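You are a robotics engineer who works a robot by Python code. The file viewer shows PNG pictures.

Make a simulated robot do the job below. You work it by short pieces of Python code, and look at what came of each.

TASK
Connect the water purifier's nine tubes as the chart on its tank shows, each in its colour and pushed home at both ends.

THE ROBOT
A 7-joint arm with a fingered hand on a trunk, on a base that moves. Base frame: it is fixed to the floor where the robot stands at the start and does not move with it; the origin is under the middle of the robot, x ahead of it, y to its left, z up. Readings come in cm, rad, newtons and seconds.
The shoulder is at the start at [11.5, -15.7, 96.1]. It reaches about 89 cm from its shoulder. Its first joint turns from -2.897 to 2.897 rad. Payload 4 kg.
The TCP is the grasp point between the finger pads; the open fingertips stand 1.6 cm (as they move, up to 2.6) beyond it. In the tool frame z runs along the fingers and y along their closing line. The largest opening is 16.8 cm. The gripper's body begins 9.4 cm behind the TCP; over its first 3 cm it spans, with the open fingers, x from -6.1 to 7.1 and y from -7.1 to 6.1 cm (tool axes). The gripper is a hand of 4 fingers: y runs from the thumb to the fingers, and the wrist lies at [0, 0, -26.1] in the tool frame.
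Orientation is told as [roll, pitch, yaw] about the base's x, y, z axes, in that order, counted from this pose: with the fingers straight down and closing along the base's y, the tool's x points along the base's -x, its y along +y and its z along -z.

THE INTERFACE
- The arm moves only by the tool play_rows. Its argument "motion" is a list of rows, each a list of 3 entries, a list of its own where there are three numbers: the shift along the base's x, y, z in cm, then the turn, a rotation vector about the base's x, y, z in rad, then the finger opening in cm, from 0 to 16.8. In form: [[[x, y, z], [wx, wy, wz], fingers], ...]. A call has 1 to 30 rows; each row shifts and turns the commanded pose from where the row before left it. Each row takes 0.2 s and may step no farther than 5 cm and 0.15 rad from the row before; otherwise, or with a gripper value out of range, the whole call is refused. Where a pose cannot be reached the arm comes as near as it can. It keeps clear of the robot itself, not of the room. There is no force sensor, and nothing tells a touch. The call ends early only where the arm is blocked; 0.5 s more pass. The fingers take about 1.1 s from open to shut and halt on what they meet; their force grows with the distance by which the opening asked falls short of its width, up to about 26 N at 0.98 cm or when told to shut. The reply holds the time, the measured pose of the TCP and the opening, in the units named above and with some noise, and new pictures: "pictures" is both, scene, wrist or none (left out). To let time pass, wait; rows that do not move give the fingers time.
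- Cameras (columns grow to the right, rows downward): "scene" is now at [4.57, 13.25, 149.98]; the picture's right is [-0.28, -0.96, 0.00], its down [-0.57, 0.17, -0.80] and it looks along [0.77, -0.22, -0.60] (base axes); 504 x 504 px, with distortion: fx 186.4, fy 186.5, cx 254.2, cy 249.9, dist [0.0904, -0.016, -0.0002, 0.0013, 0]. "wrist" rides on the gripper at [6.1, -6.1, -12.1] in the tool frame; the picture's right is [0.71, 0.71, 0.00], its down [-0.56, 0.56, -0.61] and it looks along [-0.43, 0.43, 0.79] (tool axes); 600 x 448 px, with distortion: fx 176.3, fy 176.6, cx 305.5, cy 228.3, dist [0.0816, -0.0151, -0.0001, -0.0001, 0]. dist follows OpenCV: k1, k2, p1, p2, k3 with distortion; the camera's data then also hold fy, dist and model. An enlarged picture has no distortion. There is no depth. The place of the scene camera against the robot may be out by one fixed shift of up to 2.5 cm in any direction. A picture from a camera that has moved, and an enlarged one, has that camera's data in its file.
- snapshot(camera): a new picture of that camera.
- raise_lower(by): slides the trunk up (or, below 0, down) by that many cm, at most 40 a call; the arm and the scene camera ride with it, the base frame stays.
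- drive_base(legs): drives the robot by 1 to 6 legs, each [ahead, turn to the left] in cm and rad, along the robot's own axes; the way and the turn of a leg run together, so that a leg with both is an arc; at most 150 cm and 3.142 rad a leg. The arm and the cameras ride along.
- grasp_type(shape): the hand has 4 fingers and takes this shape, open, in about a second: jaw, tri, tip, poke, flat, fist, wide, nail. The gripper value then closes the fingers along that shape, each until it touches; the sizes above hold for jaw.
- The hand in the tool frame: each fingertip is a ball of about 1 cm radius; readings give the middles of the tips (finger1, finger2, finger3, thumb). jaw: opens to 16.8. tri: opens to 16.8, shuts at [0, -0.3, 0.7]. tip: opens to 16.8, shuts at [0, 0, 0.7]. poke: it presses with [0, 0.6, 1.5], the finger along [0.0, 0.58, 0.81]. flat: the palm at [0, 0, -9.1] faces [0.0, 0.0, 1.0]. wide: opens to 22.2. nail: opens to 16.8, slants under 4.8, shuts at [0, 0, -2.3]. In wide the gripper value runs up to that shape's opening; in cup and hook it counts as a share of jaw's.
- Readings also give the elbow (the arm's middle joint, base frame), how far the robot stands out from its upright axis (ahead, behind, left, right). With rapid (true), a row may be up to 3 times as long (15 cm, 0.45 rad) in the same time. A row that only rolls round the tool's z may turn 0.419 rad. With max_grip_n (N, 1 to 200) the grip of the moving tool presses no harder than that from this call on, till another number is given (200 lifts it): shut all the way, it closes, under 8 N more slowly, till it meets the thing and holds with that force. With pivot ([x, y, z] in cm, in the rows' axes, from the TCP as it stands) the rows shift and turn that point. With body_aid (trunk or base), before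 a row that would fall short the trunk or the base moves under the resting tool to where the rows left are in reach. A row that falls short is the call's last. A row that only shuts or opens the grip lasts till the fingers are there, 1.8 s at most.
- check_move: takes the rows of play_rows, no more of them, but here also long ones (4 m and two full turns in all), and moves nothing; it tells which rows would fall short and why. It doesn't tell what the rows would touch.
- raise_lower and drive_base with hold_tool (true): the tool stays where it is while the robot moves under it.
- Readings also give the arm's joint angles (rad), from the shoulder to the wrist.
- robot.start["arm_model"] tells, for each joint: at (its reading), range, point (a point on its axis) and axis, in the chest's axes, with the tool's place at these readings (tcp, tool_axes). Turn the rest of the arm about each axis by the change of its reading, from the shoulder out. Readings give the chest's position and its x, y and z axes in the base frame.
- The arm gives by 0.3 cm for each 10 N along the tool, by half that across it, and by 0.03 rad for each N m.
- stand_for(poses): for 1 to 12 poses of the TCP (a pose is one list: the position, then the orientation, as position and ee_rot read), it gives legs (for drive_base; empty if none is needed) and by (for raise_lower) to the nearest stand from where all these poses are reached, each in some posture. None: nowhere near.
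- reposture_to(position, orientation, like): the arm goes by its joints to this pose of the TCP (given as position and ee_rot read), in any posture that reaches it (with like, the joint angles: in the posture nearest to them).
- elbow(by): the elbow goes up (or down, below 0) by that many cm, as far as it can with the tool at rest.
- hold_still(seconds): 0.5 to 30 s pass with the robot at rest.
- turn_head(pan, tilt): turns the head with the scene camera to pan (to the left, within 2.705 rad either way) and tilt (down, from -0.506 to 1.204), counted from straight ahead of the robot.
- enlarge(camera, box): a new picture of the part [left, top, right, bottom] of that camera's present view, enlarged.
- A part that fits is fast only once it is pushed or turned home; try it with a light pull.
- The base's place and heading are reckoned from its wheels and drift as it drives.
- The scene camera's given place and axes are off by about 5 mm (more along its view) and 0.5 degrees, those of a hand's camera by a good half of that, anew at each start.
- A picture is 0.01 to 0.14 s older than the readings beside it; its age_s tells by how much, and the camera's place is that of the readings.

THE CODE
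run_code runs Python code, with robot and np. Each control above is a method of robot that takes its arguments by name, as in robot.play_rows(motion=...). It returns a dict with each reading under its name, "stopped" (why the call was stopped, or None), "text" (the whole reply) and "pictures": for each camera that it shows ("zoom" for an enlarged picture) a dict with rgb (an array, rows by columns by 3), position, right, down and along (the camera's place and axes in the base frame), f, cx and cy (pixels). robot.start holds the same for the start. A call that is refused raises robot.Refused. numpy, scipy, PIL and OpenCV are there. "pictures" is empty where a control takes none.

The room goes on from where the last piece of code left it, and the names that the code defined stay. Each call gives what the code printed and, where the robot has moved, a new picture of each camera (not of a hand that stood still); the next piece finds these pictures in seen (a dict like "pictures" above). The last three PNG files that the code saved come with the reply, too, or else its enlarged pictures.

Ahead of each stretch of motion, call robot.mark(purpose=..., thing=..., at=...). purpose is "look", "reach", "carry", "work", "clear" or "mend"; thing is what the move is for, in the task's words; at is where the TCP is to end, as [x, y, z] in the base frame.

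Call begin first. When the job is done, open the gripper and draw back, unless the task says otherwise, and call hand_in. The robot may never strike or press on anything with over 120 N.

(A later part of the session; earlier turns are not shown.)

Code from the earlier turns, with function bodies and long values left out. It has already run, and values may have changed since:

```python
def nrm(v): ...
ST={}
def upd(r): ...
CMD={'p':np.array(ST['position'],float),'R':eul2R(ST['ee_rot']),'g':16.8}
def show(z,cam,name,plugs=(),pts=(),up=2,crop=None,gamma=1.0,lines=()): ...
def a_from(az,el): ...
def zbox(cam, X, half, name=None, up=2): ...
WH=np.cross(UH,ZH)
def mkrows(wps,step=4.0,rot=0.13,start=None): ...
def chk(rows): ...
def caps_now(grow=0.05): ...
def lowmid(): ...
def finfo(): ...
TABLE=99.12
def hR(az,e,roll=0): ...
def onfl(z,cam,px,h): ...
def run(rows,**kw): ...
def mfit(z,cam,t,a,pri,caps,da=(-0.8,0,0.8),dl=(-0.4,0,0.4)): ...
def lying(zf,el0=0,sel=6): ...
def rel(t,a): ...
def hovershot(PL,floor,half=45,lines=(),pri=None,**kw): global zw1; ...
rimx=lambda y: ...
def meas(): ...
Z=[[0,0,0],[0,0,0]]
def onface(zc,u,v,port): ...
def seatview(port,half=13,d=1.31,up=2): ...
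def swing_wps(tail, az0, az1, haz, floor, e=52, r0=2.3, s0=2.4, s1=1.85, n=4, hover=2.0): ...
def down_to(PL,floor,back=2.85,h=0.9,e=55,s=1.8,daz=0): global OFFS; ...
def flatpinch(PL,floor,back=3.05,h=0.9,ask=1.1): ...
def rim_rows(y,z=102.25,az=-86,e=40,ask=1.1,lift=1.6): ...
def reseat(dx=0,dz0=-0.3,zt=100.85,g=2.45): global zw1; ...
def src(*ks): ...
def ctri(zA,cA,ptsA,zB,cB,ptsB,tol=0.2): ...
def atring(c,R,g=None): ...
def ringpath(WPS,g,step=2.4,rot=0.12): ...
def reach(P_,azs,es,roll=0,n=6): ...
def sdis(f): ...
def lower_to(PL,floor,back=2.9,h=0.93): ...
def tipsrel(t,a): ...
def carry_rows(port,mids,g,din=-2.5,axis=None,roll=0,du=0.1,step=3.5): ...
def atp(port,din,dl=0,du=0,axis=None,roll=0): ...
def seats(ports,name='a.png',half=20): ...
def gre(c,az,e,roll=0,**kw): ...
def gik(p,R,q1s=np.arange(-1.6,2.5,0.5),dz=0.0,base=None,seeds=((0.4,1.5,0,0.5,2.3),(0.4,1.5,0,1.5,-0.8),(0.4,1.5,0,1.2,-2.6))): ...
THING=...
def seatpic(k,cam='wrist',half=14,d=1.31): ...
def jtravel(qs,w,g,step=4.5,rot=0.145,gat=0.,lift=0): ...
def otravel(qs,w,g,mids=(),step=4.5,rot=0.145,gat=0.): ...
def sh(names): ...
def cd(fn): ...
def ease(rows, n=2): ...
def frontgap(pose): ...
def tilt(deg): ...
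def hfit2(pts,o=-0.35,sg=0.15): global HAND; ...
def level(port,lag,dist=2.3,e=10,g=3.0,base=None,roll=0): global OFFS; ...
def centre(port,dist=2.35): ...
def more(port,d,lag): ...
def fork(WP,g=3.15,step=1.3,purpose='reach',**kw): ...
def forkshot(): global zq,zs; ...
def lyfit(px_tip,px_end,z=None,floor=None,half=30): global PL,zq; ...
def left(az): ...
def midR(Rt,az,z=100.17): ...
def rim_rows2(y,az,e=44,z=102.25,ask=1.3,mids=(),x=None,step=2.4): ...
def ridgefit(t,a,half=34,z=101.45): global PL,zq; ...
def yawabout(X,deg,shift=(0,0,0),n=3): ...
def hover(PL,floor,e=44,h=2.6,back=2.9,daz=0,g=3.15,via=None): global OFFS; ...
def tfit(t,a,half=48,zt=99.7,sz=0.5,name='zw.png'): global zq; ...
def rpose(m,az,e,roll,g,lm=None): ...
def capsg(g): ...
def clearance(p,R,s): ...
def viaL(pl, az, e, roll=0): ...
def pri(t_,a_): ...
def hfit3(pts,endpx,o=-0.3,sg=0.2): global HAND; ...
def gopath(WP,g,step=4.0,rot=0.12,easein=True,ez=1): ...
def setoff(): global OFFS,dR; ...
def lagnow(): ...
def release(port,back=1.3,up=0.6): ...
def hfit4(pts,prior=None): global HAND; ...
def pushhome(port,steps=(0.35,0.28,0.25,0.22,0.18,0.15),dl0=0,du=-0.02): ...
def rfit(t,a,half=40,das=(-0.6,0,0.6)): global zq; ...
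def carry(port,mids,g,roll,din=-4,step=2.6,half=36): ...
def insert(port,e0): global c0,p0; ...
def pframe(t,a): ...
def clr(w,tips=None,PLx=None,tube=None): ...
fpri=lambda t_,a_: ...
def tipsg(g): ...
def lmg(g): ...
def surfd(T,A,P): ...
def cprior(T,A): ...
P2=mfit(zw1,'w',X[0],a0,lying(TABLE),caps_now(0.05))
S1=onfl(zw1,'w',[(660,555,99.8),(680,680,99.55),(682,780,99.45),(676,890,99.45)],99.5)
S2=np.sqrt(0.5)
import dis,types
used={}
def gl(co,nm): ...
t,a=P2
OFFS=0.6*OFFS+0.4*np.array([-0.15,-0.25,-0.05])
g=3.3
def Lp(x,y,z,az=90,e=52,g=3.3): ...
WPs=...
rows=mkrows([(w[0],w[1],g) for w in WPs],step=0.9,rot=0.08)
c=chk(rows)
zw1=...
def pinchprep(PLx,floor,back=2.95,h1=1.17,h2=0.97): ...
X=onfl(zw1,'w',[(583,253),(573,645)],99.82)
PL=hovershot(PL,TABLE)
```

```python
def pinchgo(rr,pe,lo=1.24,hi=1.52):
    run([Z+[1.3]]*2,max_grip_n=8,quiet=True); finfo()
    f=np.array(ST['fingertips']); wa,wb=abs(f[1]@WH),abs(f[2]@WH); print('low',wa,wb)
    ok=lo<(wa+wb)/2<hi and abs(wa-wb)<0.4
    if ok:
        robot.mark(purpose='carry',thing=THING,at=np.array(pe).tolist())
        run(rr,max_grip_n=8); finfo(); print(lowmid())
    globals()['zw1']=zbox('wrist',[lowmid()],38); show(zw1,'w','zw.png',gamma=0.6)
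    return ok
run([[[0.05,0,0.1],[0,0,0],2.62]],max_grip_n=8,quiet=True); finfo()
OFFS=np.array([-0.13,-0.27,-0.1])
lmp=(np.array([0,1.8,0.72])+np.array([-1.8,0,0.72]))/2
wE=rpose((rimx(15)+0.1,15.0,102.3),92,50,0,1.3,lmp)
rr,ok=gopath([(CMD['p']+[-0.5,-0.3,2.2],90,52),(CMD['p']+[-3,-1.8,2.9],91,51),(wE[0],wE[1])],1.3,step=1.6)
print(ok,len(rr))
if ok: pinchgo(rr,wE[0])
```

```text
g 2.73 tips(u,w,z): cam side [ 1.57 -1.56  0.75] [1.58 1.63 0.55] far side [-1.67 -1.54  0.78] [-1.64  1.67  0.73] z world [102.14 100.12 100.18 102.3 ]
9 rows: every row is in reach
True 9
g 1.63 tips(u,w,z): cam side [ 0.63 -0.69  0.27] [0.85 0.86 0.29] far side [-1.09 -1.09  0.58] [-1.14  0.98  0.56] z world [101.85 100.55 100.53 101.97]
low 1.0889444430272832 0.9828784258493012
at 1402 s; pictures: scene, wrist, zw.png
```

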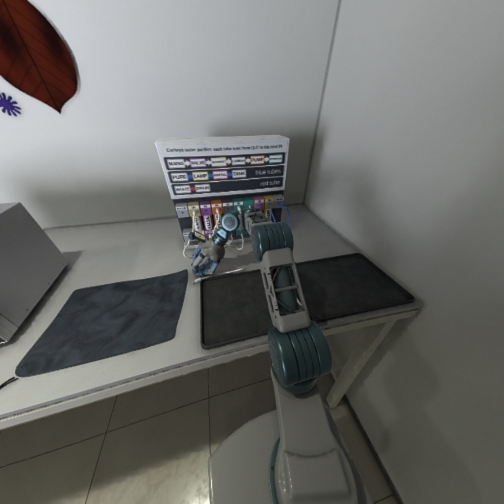

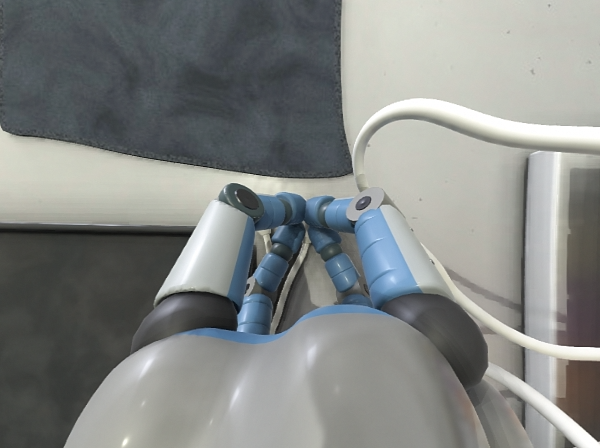

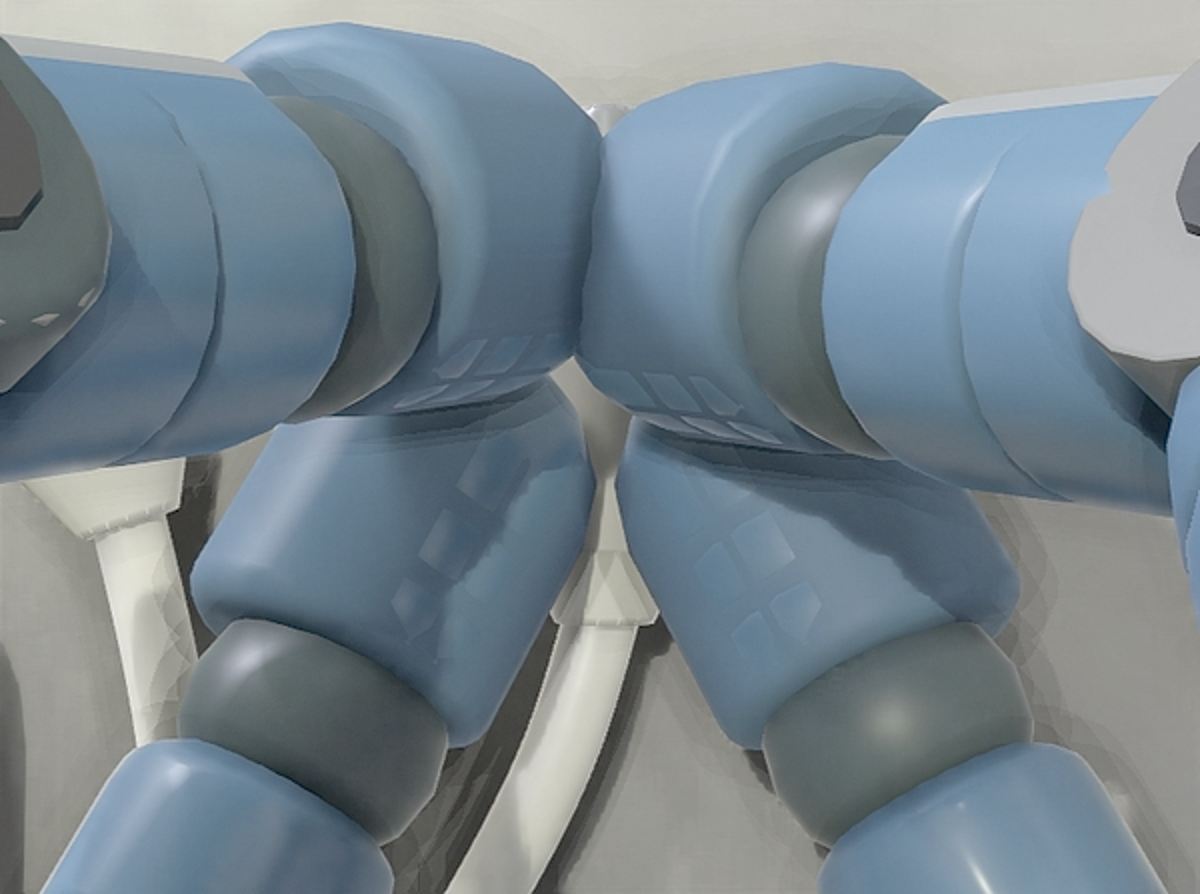

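```python
robot.mark(purpose='mend',thing=THING,at=(CMD['p']+[0,0,-0.3]).tolist())
run([[[0,0,-0.1],[0,0,0],1.3],[[0,0,-0.2],[0,0,0],1.3]],max_grip_n=3,quiet=True); finfo(); print(meas()[0]-CMD['p'])
zw1=zbox('wrist',[lowmid()],38); show(zw1,'w','zw.png',gamma=0.6)
```

```text
g 1.32 tips(u,w,z): cam side [ 0.91 -0.99  0.65] [1.09 1.15 0.67] far side [-1.09 -1.09  0.58] [-1.14  0.98  0.56] z world [101.79 100.62 100.6  101.88]
[-0.13 -0.25  0.3 ]
at 1402 s; pictures: scene, wrist, zw.png
```

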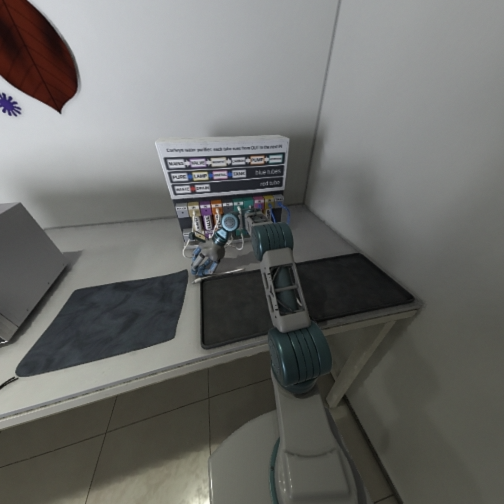

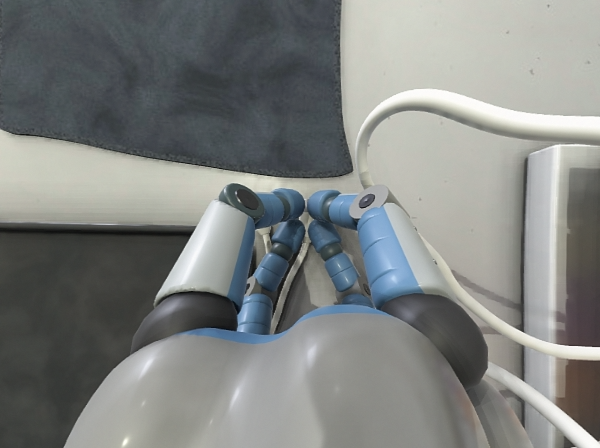

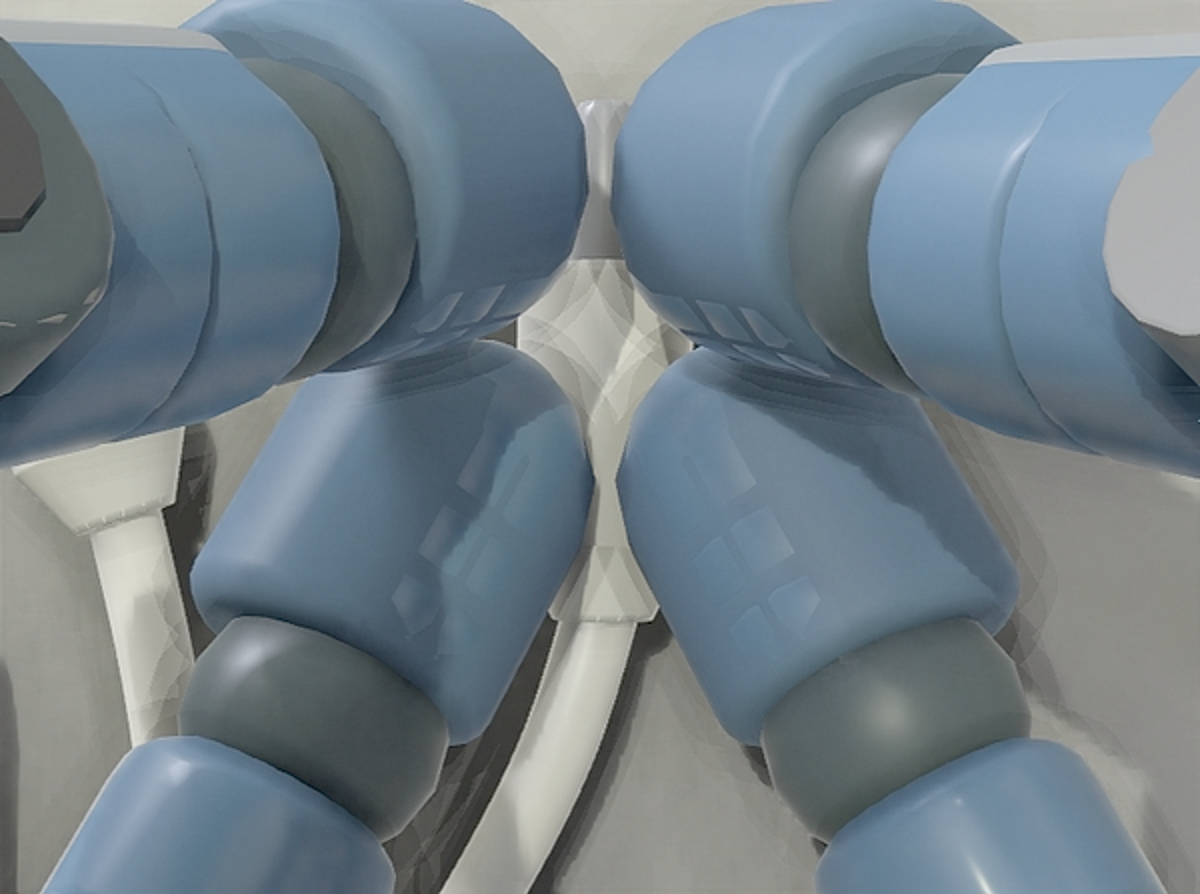

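```python
run([[[0,0,0.55],[0,0,0],2.6]],max_grip_n=8,quiet=True); finfo()
dz=100.85-lowmid()[2]
run([[[0,0,dz],[0,0,0],2.6],Z+[2.1]],max_grip_n=8,quiet=True); finfo()
PL=hovershot(PL,TABLE)
```

```text
g 2.7 tips(u,w,z): cam side [ 1.56 -1.6   0.71] [1.57 1.61 0.65] far side [-1.88 -1.9   0.65] [-1.81  1.84  0.87] z world [102.34 100.27 100.15 102.4 ]
g 2.14 tips(u,w,z): cam side [ 0.88 -0.8   0.34] [1.04 1.05 0.38] far side [-0.91 -0.93  0.27] [-0.95  0.86  0.32] z world [102.76 101.71 101.65 102.82]
fit tip [81.57 21.64 99.81] az,el [115.   -0.1] n [12] med 0.54 sd [0.03 0.02 0.07] [0.75 1.92] {}
score 7.8
back,left,up [2.62 1.9  1.86]
at 1404 s; pictures: scene, wrist, zw.png
```

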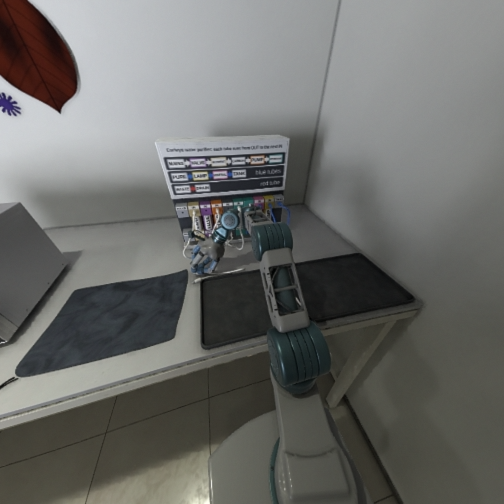

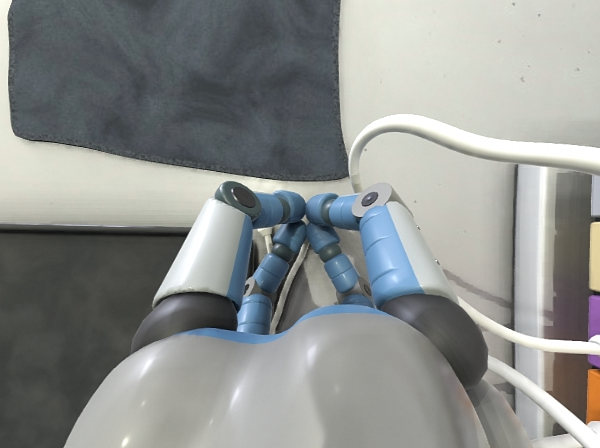

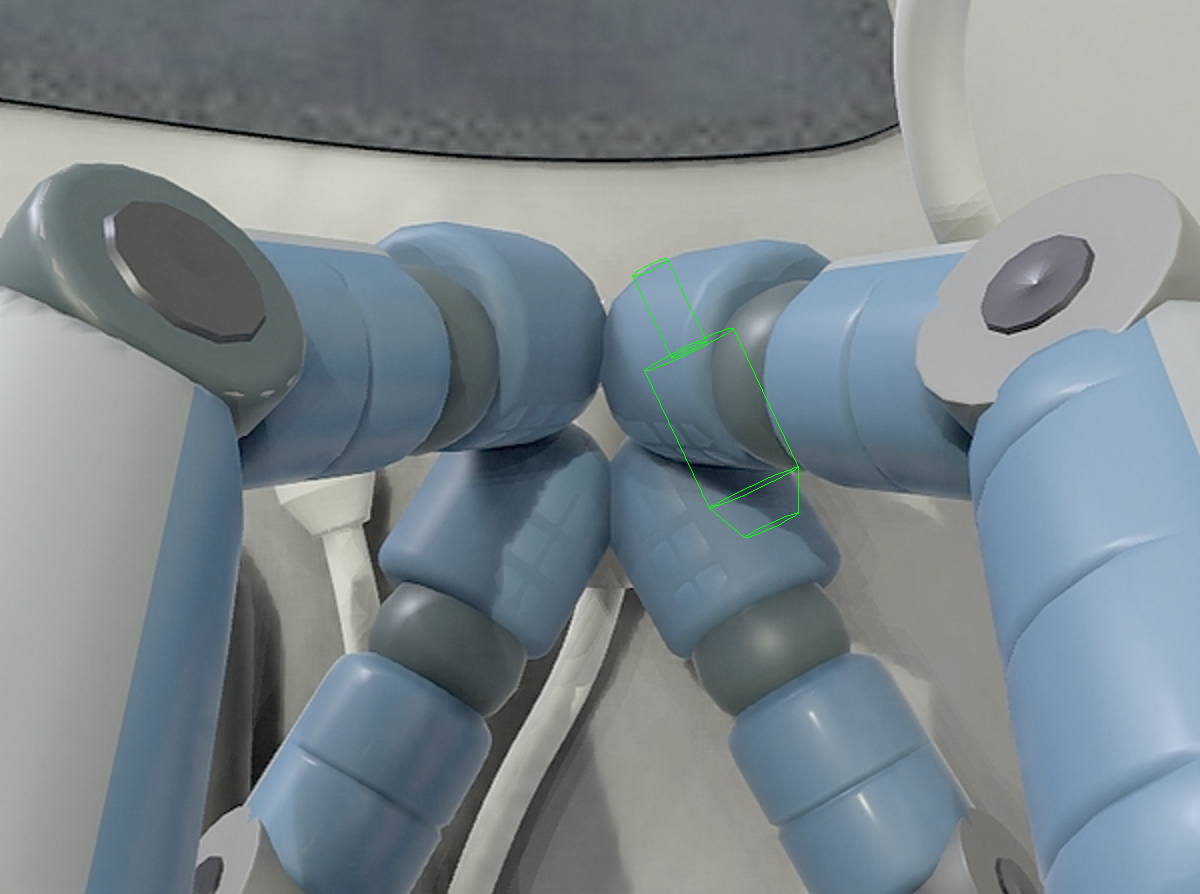

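```python
PL=(np.array([80.9,21.15,99.82]),a_from(np.radians(88.4),0))
r=robot.hold_still(seconds=0.5); upd(r); finfo(); print(PL)
```

```text
g 2.08 tips(u,w,z): cam side [ 1.4  -1.36  0.63] [1.5  1.39 0.71] far side [-1.65 -1.66  0.76] [-1.34  1.33  0.59] z world [102.84 100.86 101.18 102.83]
(array([80.9 , 21.15, 99.82]), array([0.03, 1.  , 0.  ]))
at 1405 s; pictures: scene, wrist
```

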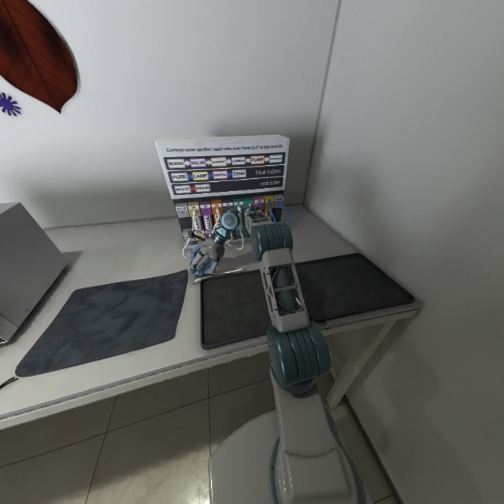

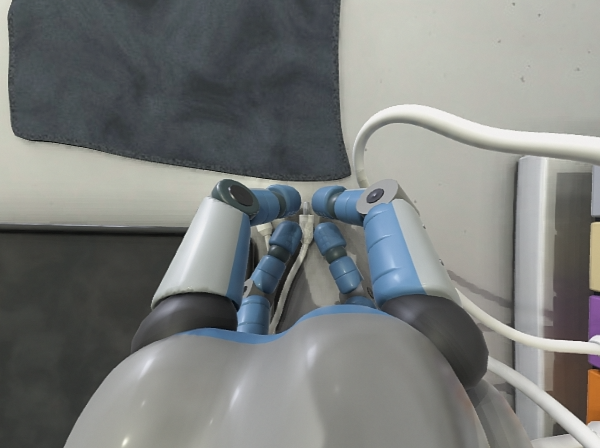

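```python
run([Z+[3.3]],max_grip_n=8,quiet=True); run([Z+[2.3]],max_grip_n=8,quiet=True); finfo()
f=np.array(ST['fingertips'])
if f[:,2].min()<0.5: upd(robot.hold_still(seconds=0.5)); finfo()
PL=hovershot(PL,TABLE)
```

```text
g 2.37 tips(u,w,z): cam side [ 1.45 -1.51  0.59] [1.44 1.43 0.65] far side [-1.53 -1.46  0.71] [-1.46  1.44  0.79] z world [102.9  100.98 100.95 102.85]
fit tip [81.   21.17 99.82] az,el [88.8 -0.7] n [59] med 0.29 sd [0.01 0.01 0.05] [0.23 0.87] {}
score 46.9
back,left,up [2.89 0.   1.11]
at 1407 s; pictures: scene, wrist, zw.png
```

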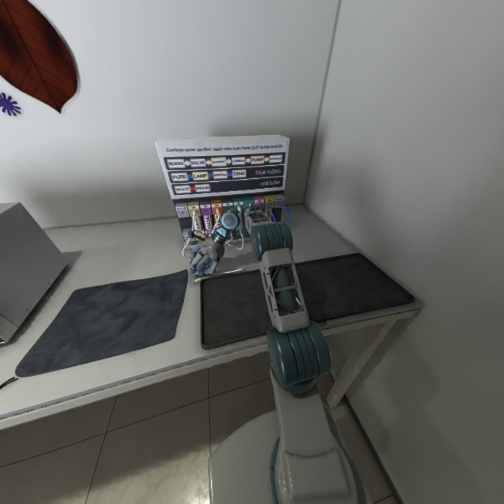

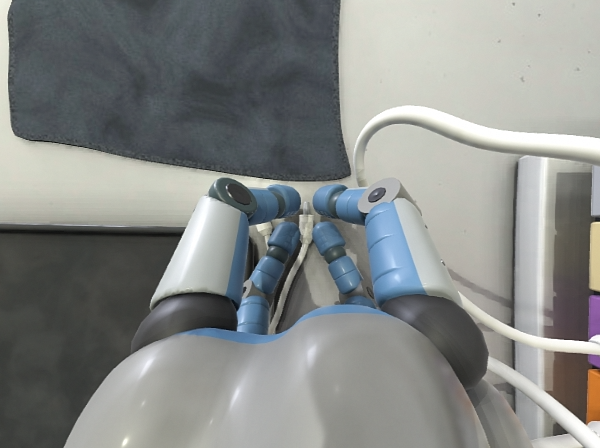

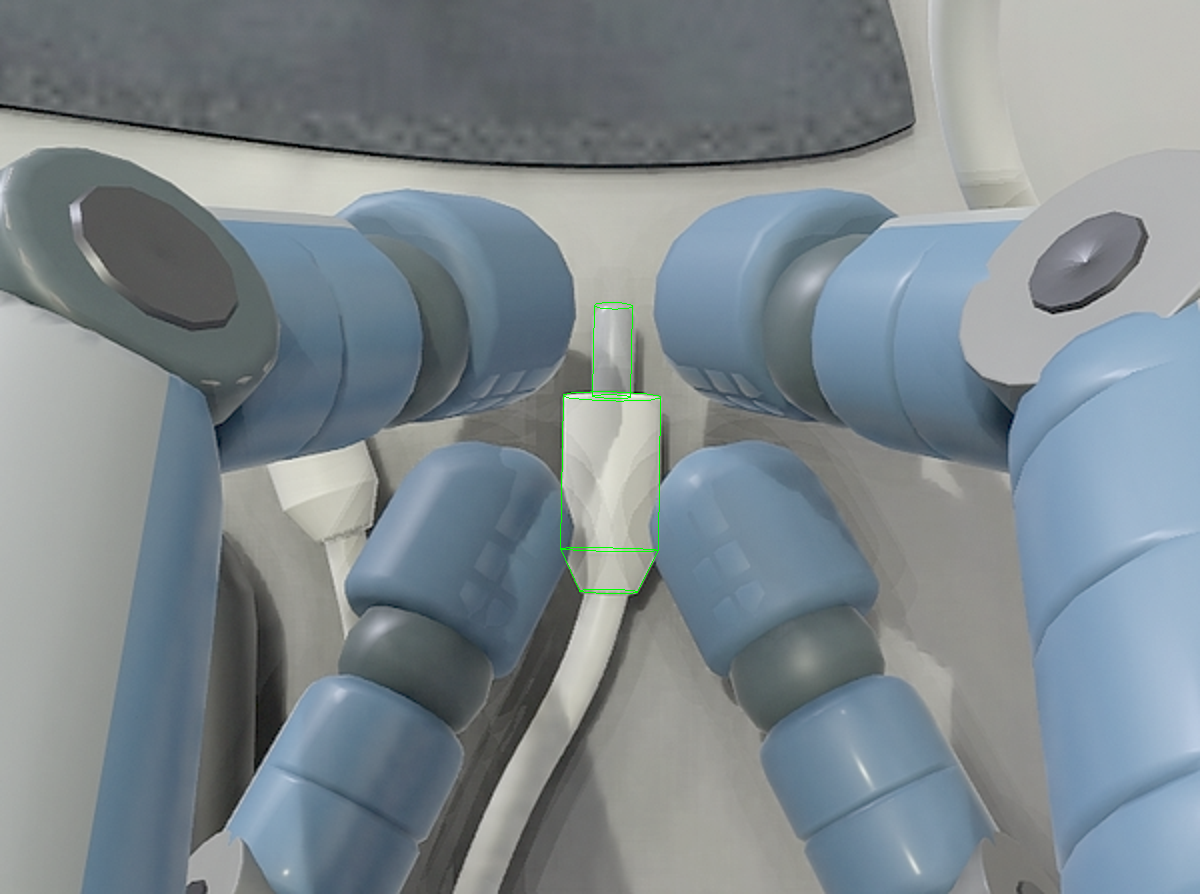

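```python
zm=np.mean([lowmid()[2],PL[0][2]+1.11]); dz=100.02-zm
o0=meas()[0]-CMD['p']
robot.mark(purpose='reach',thing=THING,at=(CMD['p']+[0,0,dz]).tolist())
run([[[0,-0.05,dz*0.5],[0,0,0],2.3],[[0,0,dz*0.35],[0,0,0],2.3],[[0,0,dz*0.15],[0,0,0],2.3]],max_grip_n=8,quiet=True); finfo(); print(o0,meas()[0]-CMD['p'])
rr,ok=gopath([(CMD['p']+[-0.5,-0.3,2.2],90,52),(CMD['p']+[-3,-1.8,2.9],91,51),(wE[0],wE[1])],1.3,step=1.6)
if ok: pinchgo(rr,wE[0],lo=1.15)
```

```text
g 2.36 tips(u,w,z): cam side [ 1.45 -1.51  0.59] [1.44 1.43 0.65] far side [-1.47 -1.44  0.67] [-1.46  1.44  0.79] z world [101.96 100.1  100.01 101.91]
[ 0.02 -0.24 -0.16] [-0.06 -0.21 -0.17]
9 rows: every row is in reach
g 1.23 tips(u,w,z): cam side [ 1.07 -1.03  0.7 ] [1.13 1.1  0.7 ] far side [-1.14 -1.11  0.72] [-1.12  1.15  0.72] z world [101.93 100.55 100.56 101.96]
low 1.1101576464628797 1.1455129855222073
at 1409 s; pictures: scene, wrist, zw.png
```

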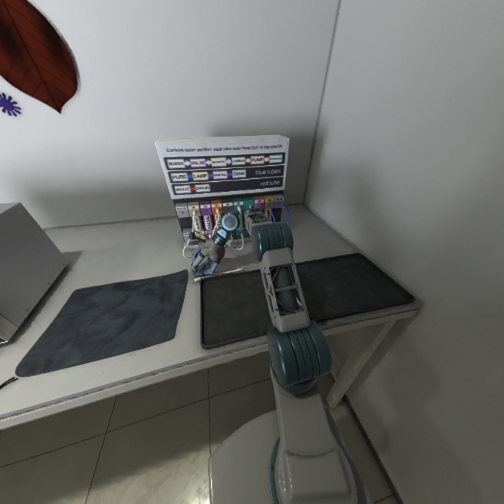

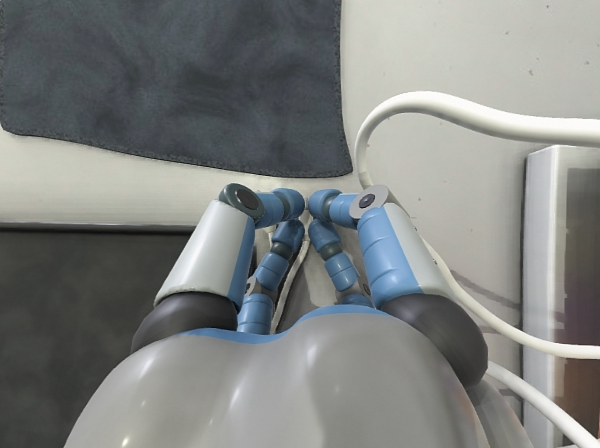

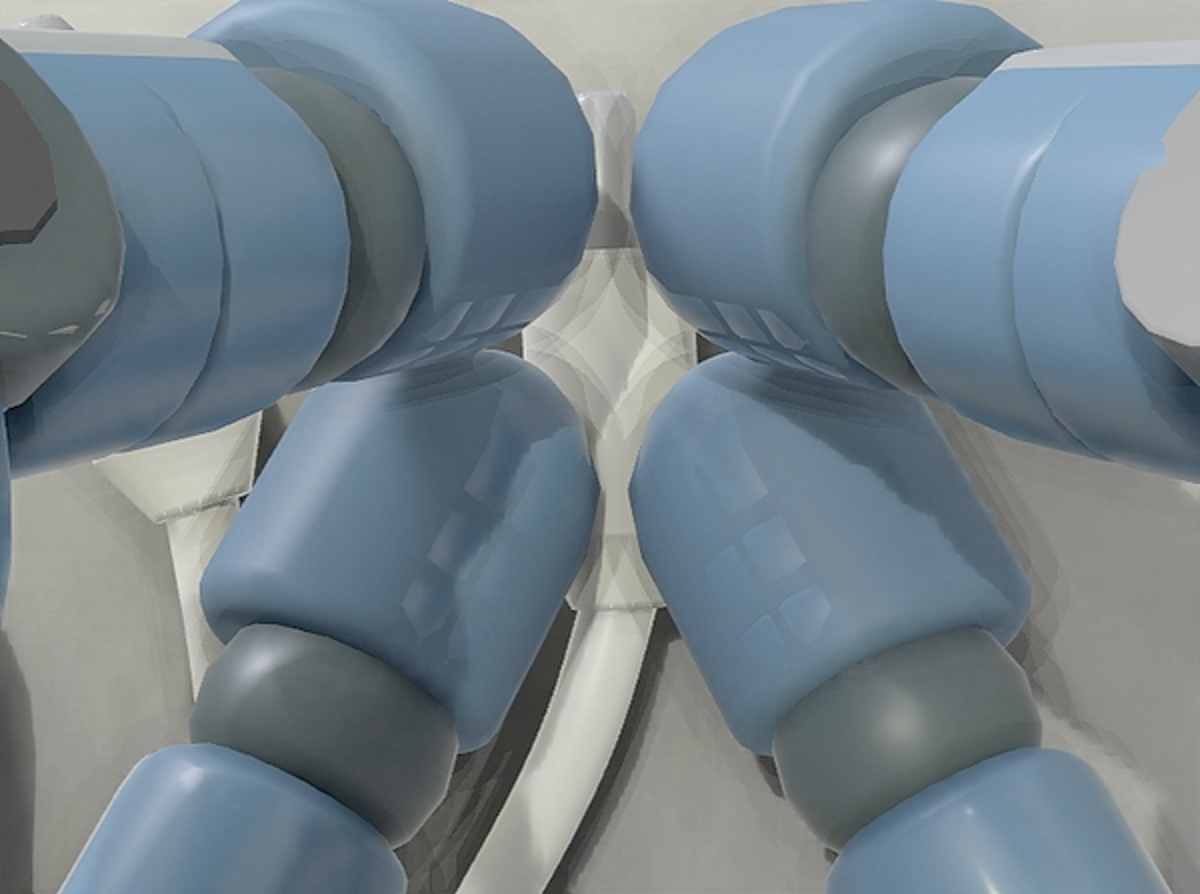

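```python
robot.mark(purpose='carry',thing=THING,at=wE[0].tolist())
run(rr[:3],max_grip_n=8,quiet=True); finfo(); print(lowmid())
zw1=zbox('wrist',[lowmid()],38); show(zw1,'w','zw.png',gamma=0.6)
```

```text
g 1.23 tips(u,w,z): cam side [ 1.17 -1.19  0.72] [1.13 1.1  0.7 ] far side [-1.14 -1.11  0.72] [-1.1   1.05  0.66] z world [104.36 102.94 103.   104.34]
[ 79.96  18.1  102.97]
at 1410 s; pictures: scene, wrist, zw.png
```

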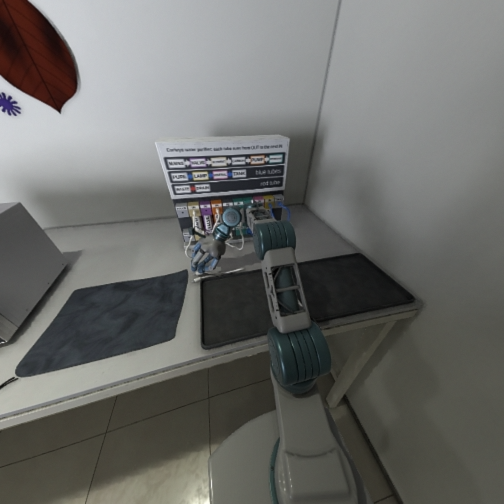

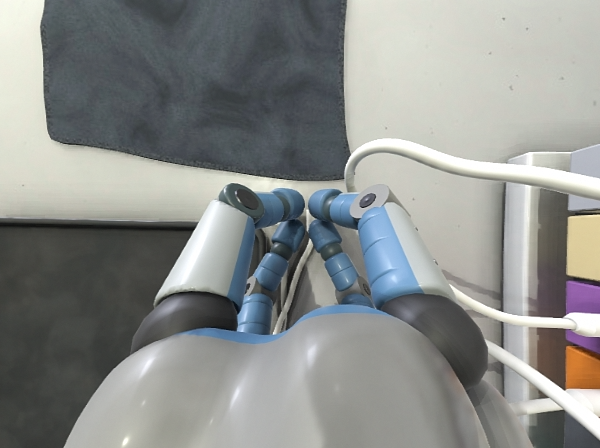

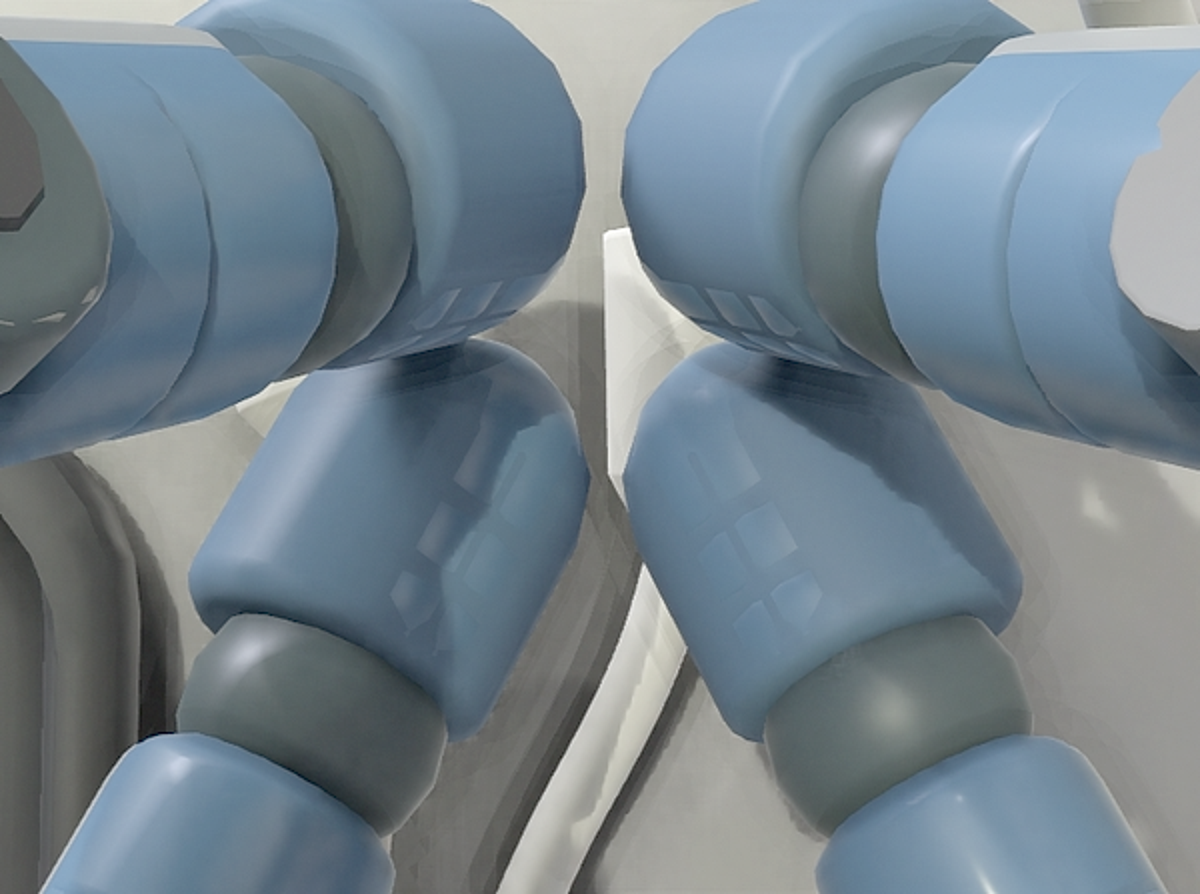

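```python
m=np.array([80.95,18.2,101.5]); d=m-lowmid()
robot.mark(purpose='mend',thing=THING,at=(CMD['p']+d).tolist())
run([[(d/2).tolist(),[0,0,0],1.9]]*2,max_grip_n=8,quiet=True); finfo()
PL=hovershot(PL,TABLE)
```

```text
g 1.91 tips(u,w,z): cam side [ 1.32 -1.31  0.65] [1.36 1.33 0.71] far side [-1.36 -1.41  0.7 ] [-1.38  1.39  0.72] z world [102.87 101.18 101.15 102.84]
fit tip [80.55 21.49 99.75] az,el [90.3 -2.7] n [33] med 0.32 sd [0.01 0.01 0.06] [0.27 1.18] {}
score 27.1
back,left,up [ 3.51 -0.23  1.25]
at 1411 s; pictures: scene, wrist, zw.png
```

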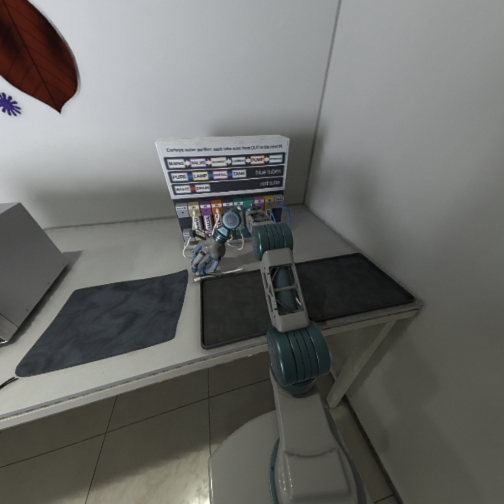

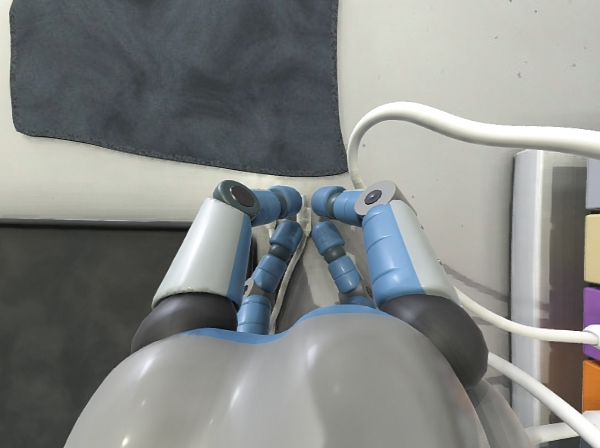

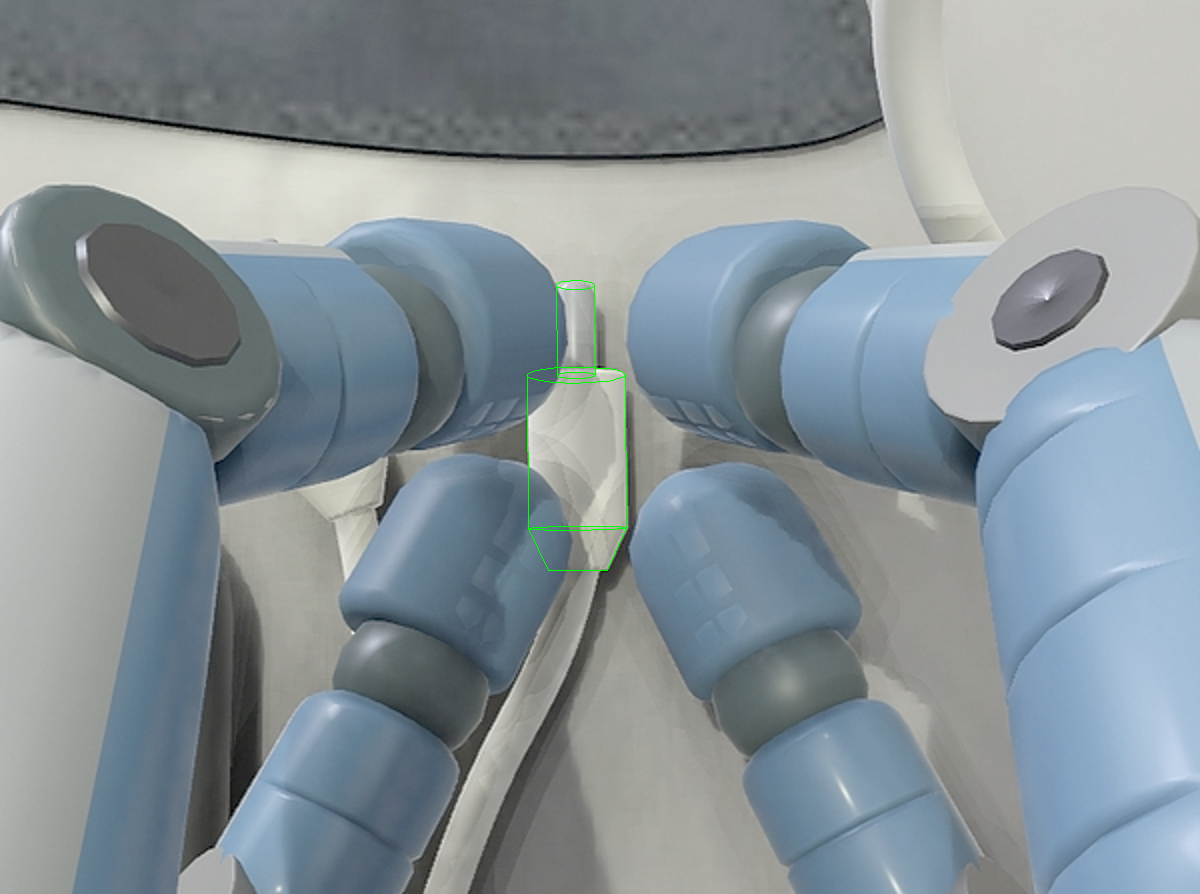

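```python
t,a=PL; ah=nrm(a*[1,1,0]); m=t-ah*2.85; d=m-lowmid(); d[0]-=0.03; d[2]=-0.1
o0=meas()[0]-CMD['p']; dz=99.85-lowmid()[2]+0.1
robot.mark(purpose='reach',thing=THING,at=(CMD['p']+d+[0,0,dz]).tolist())
run([[d.tolist(),[0,0,0],1.9],[[0,0,dz*0.45],[0,0,0],1.9],[[0,0,dz*0.35],[0,0,0],1.9],[[0,0,dz*0.2],[0,0,0],1.9]],max_grip_n=8,quiet=True); finfo(); print(o0,meas()[0]-CMD['p'])
PL=hovershot(PL,TABLE)
```

```text
g 1.88 tips(u,w,z): cam side [ 1.32 -1.31  0.65] [1.36 1.33 0.71] far side [-1.24 -1.26  0.64] [-1.24  1.24  0.58] z world [101.83 100.26 100.29 101.79]
[-0.27 -0.14 -0.2 ] [-0.03 -0.24  0.07]
fit tip [80.75 21.39 99.74] az,el [91.3 -1.4] n [29] med 0.44 sd [0.02 0.01 0.07] [0.44 1.12] {}
score 23.6
back,left,up [2.83 0.03 0.46]
at 1412 s; pictures: scene, wrist, zw.png
```

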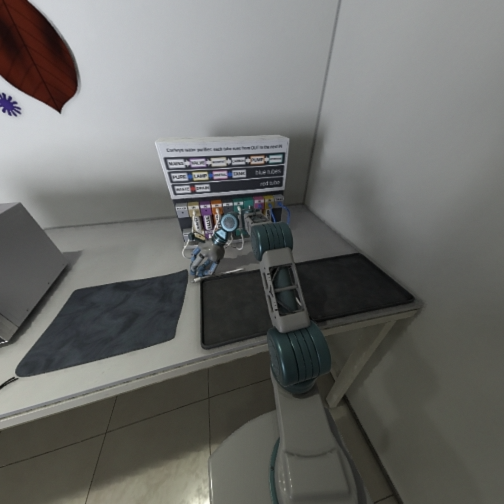

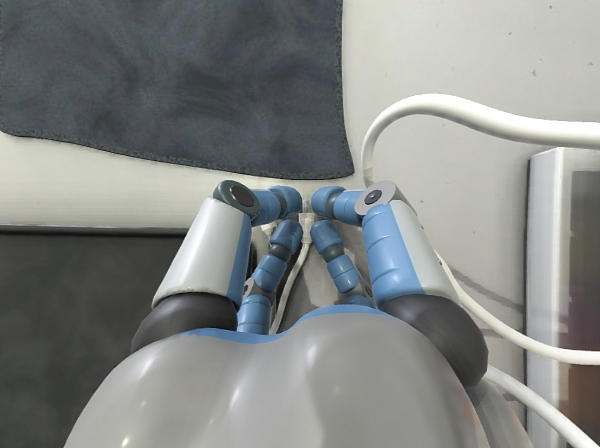

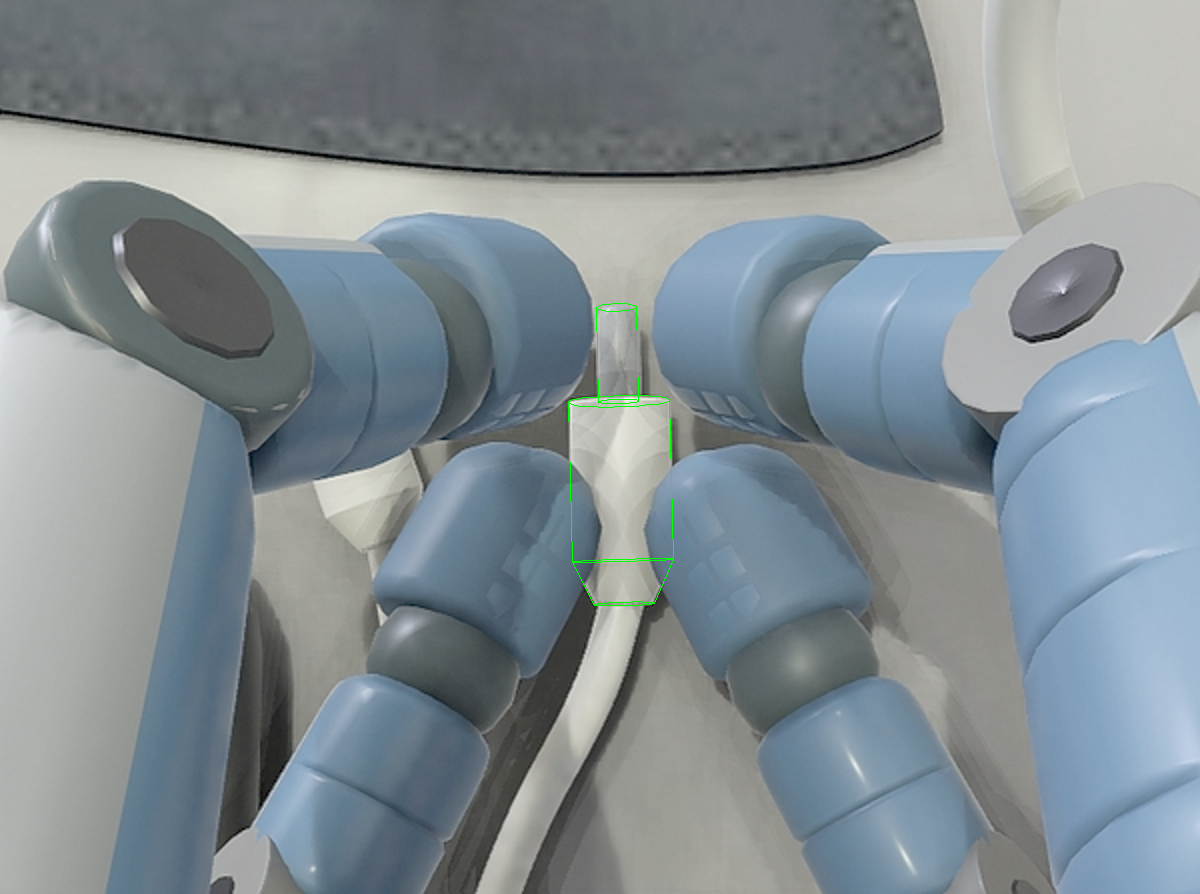

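```python
run([Z+[2.95]],max_grip_n=8,quiet=True); finfo(); print(meas()[0]-CMD['p'])
run([Z+[2.35]],max_grip_n=8,quiet=True); finfo(); print(meas()[0]-CMD['p'])
PL=hovershot(PL,TABLE)
```

```text
g 3.01 tips(u,w,z): cam side [ 1.68 -1.72  0.73] [1.73 1.65 0.73] far side [-1.65 -1.6   0.66] [-1.73  1.7   0.54] z world [101.96  99.96  99.99 101.97]
[-0.05 -0.18  0.04]
g 2.3 tips(u,w,z): cam side [ 1.51 -1.46  0.75] [1.51 1.45 0.68] far side [-1.47 -1.5   0.65] [-1.48  1.51  0.5 ] z world [101.71  99.96 100.06 101.76]
[-0.15 -0.35 -0.08]
fit tip [80.71 21.39 99.76] az,el [89.4 -0.5] n [61] med 0.45 sd [0.01 0.01 0.06] [0.28 0.93] {}
score 48.5
back,left,up [3.15 0.04 0.22]
at 1414 s; pictures: scene, wrist, zw.png
```

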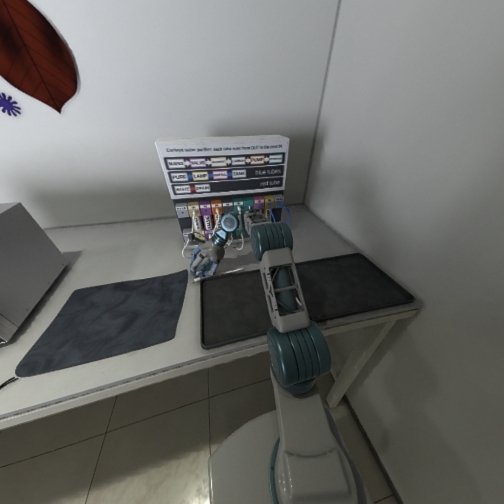

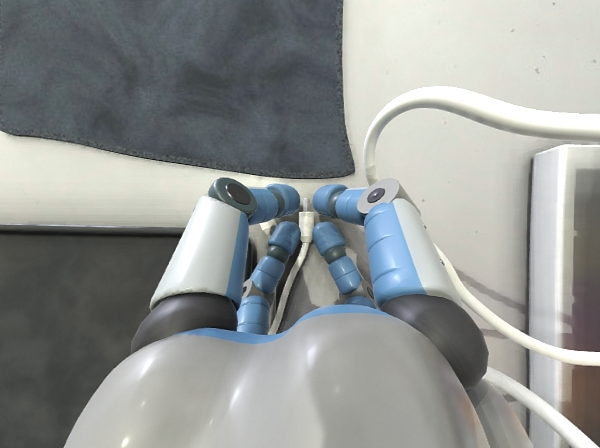

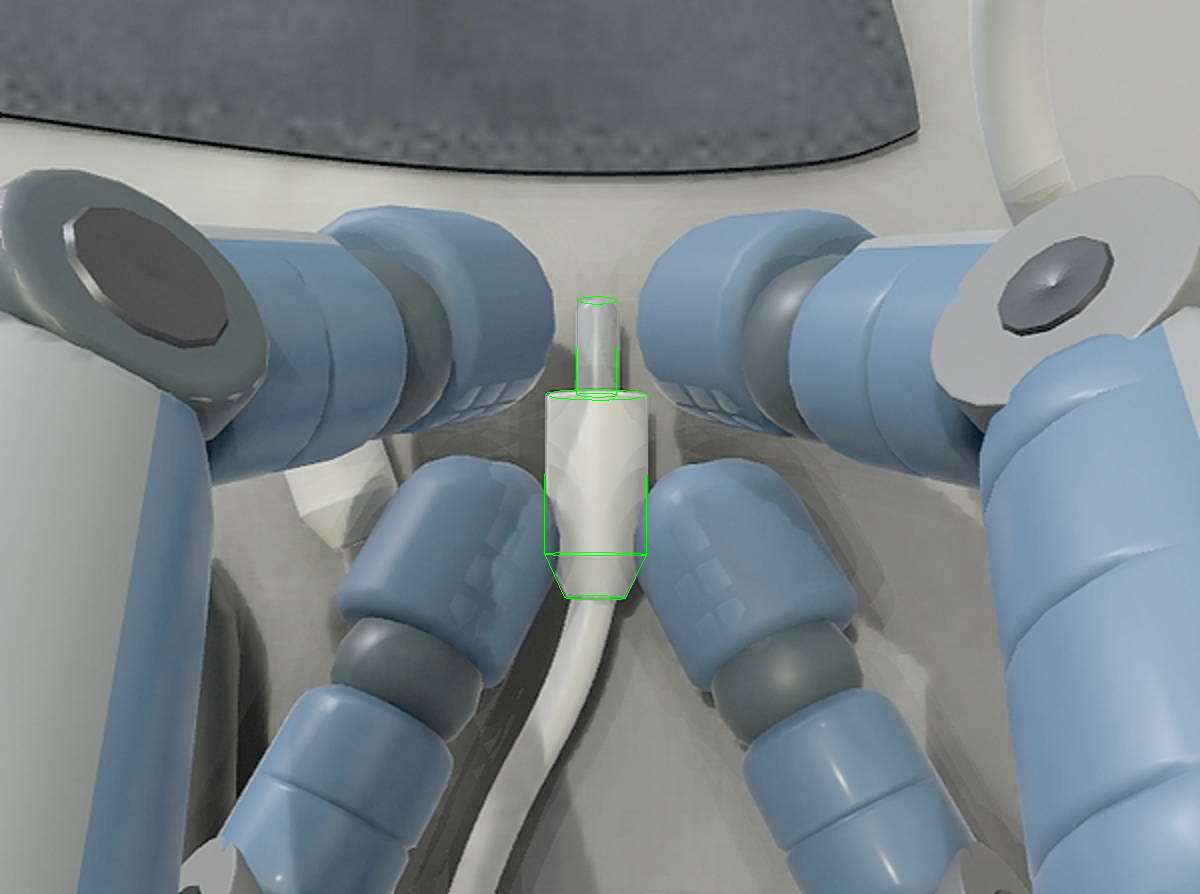

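```python
run([[[0,0.12,-0.14],[0,0,0],2.35]],max_grip_n=8,quiet=True); finfo(); print(meas()[0]-CMD['p'])
rr,ok=gopath([(CMD['p']+[-0.3,-0.2,2.2],90,52),(CMD['p']+[-2.8,-1.8,3.1],91,51),(wE[0],wE[1])],1.3,step=1.6)
robot.mark(purpose='carry',thing=THING,at=wE[0].tolist())
run([Z+[1.3]]*2+rr,max_grip_n=8); finfo(); print(lowmid())
zw1=zbox('wrist',[lowmid()],38); show(zw1,'w','zw.png',gamma=0.6)
```

```text
g 2.33 tips(u,w,z): cam side [ 1.51 -1.46  0.75] [1.51 1.45 0.68] far side [-1.53 -1.48  0.62] [-1.41  1.39  0.67] z world [101.77 100.01 100.03 101.81]
[-0.08 -0.34  0.12]
9 rows: every row is in reach
t 1418.8 stop None cmd [ 75.47  15.78 103.77] read-cmd [-0.12 -0.33  0.14] g 1.65 q [ 0.38 -0.31  0.55  1.47 -1.15  0.8   1.69]
   err [-0.15 -0.38  0.03] [-0.01 -0.   -0.  ]
g 1.65 tips(u,w,z): cam side [ 0.63 -0.62  0.29] [0.85 0.86 0.38] far side [-1.29 -1.24  0.57] [-1.22  1.27  0.72] z world [103.93 102.49 102.41 104.  ]
[ 75.48  15.08 102.42]
at 1419 s; pictures: scene, wrist, zw.png
```

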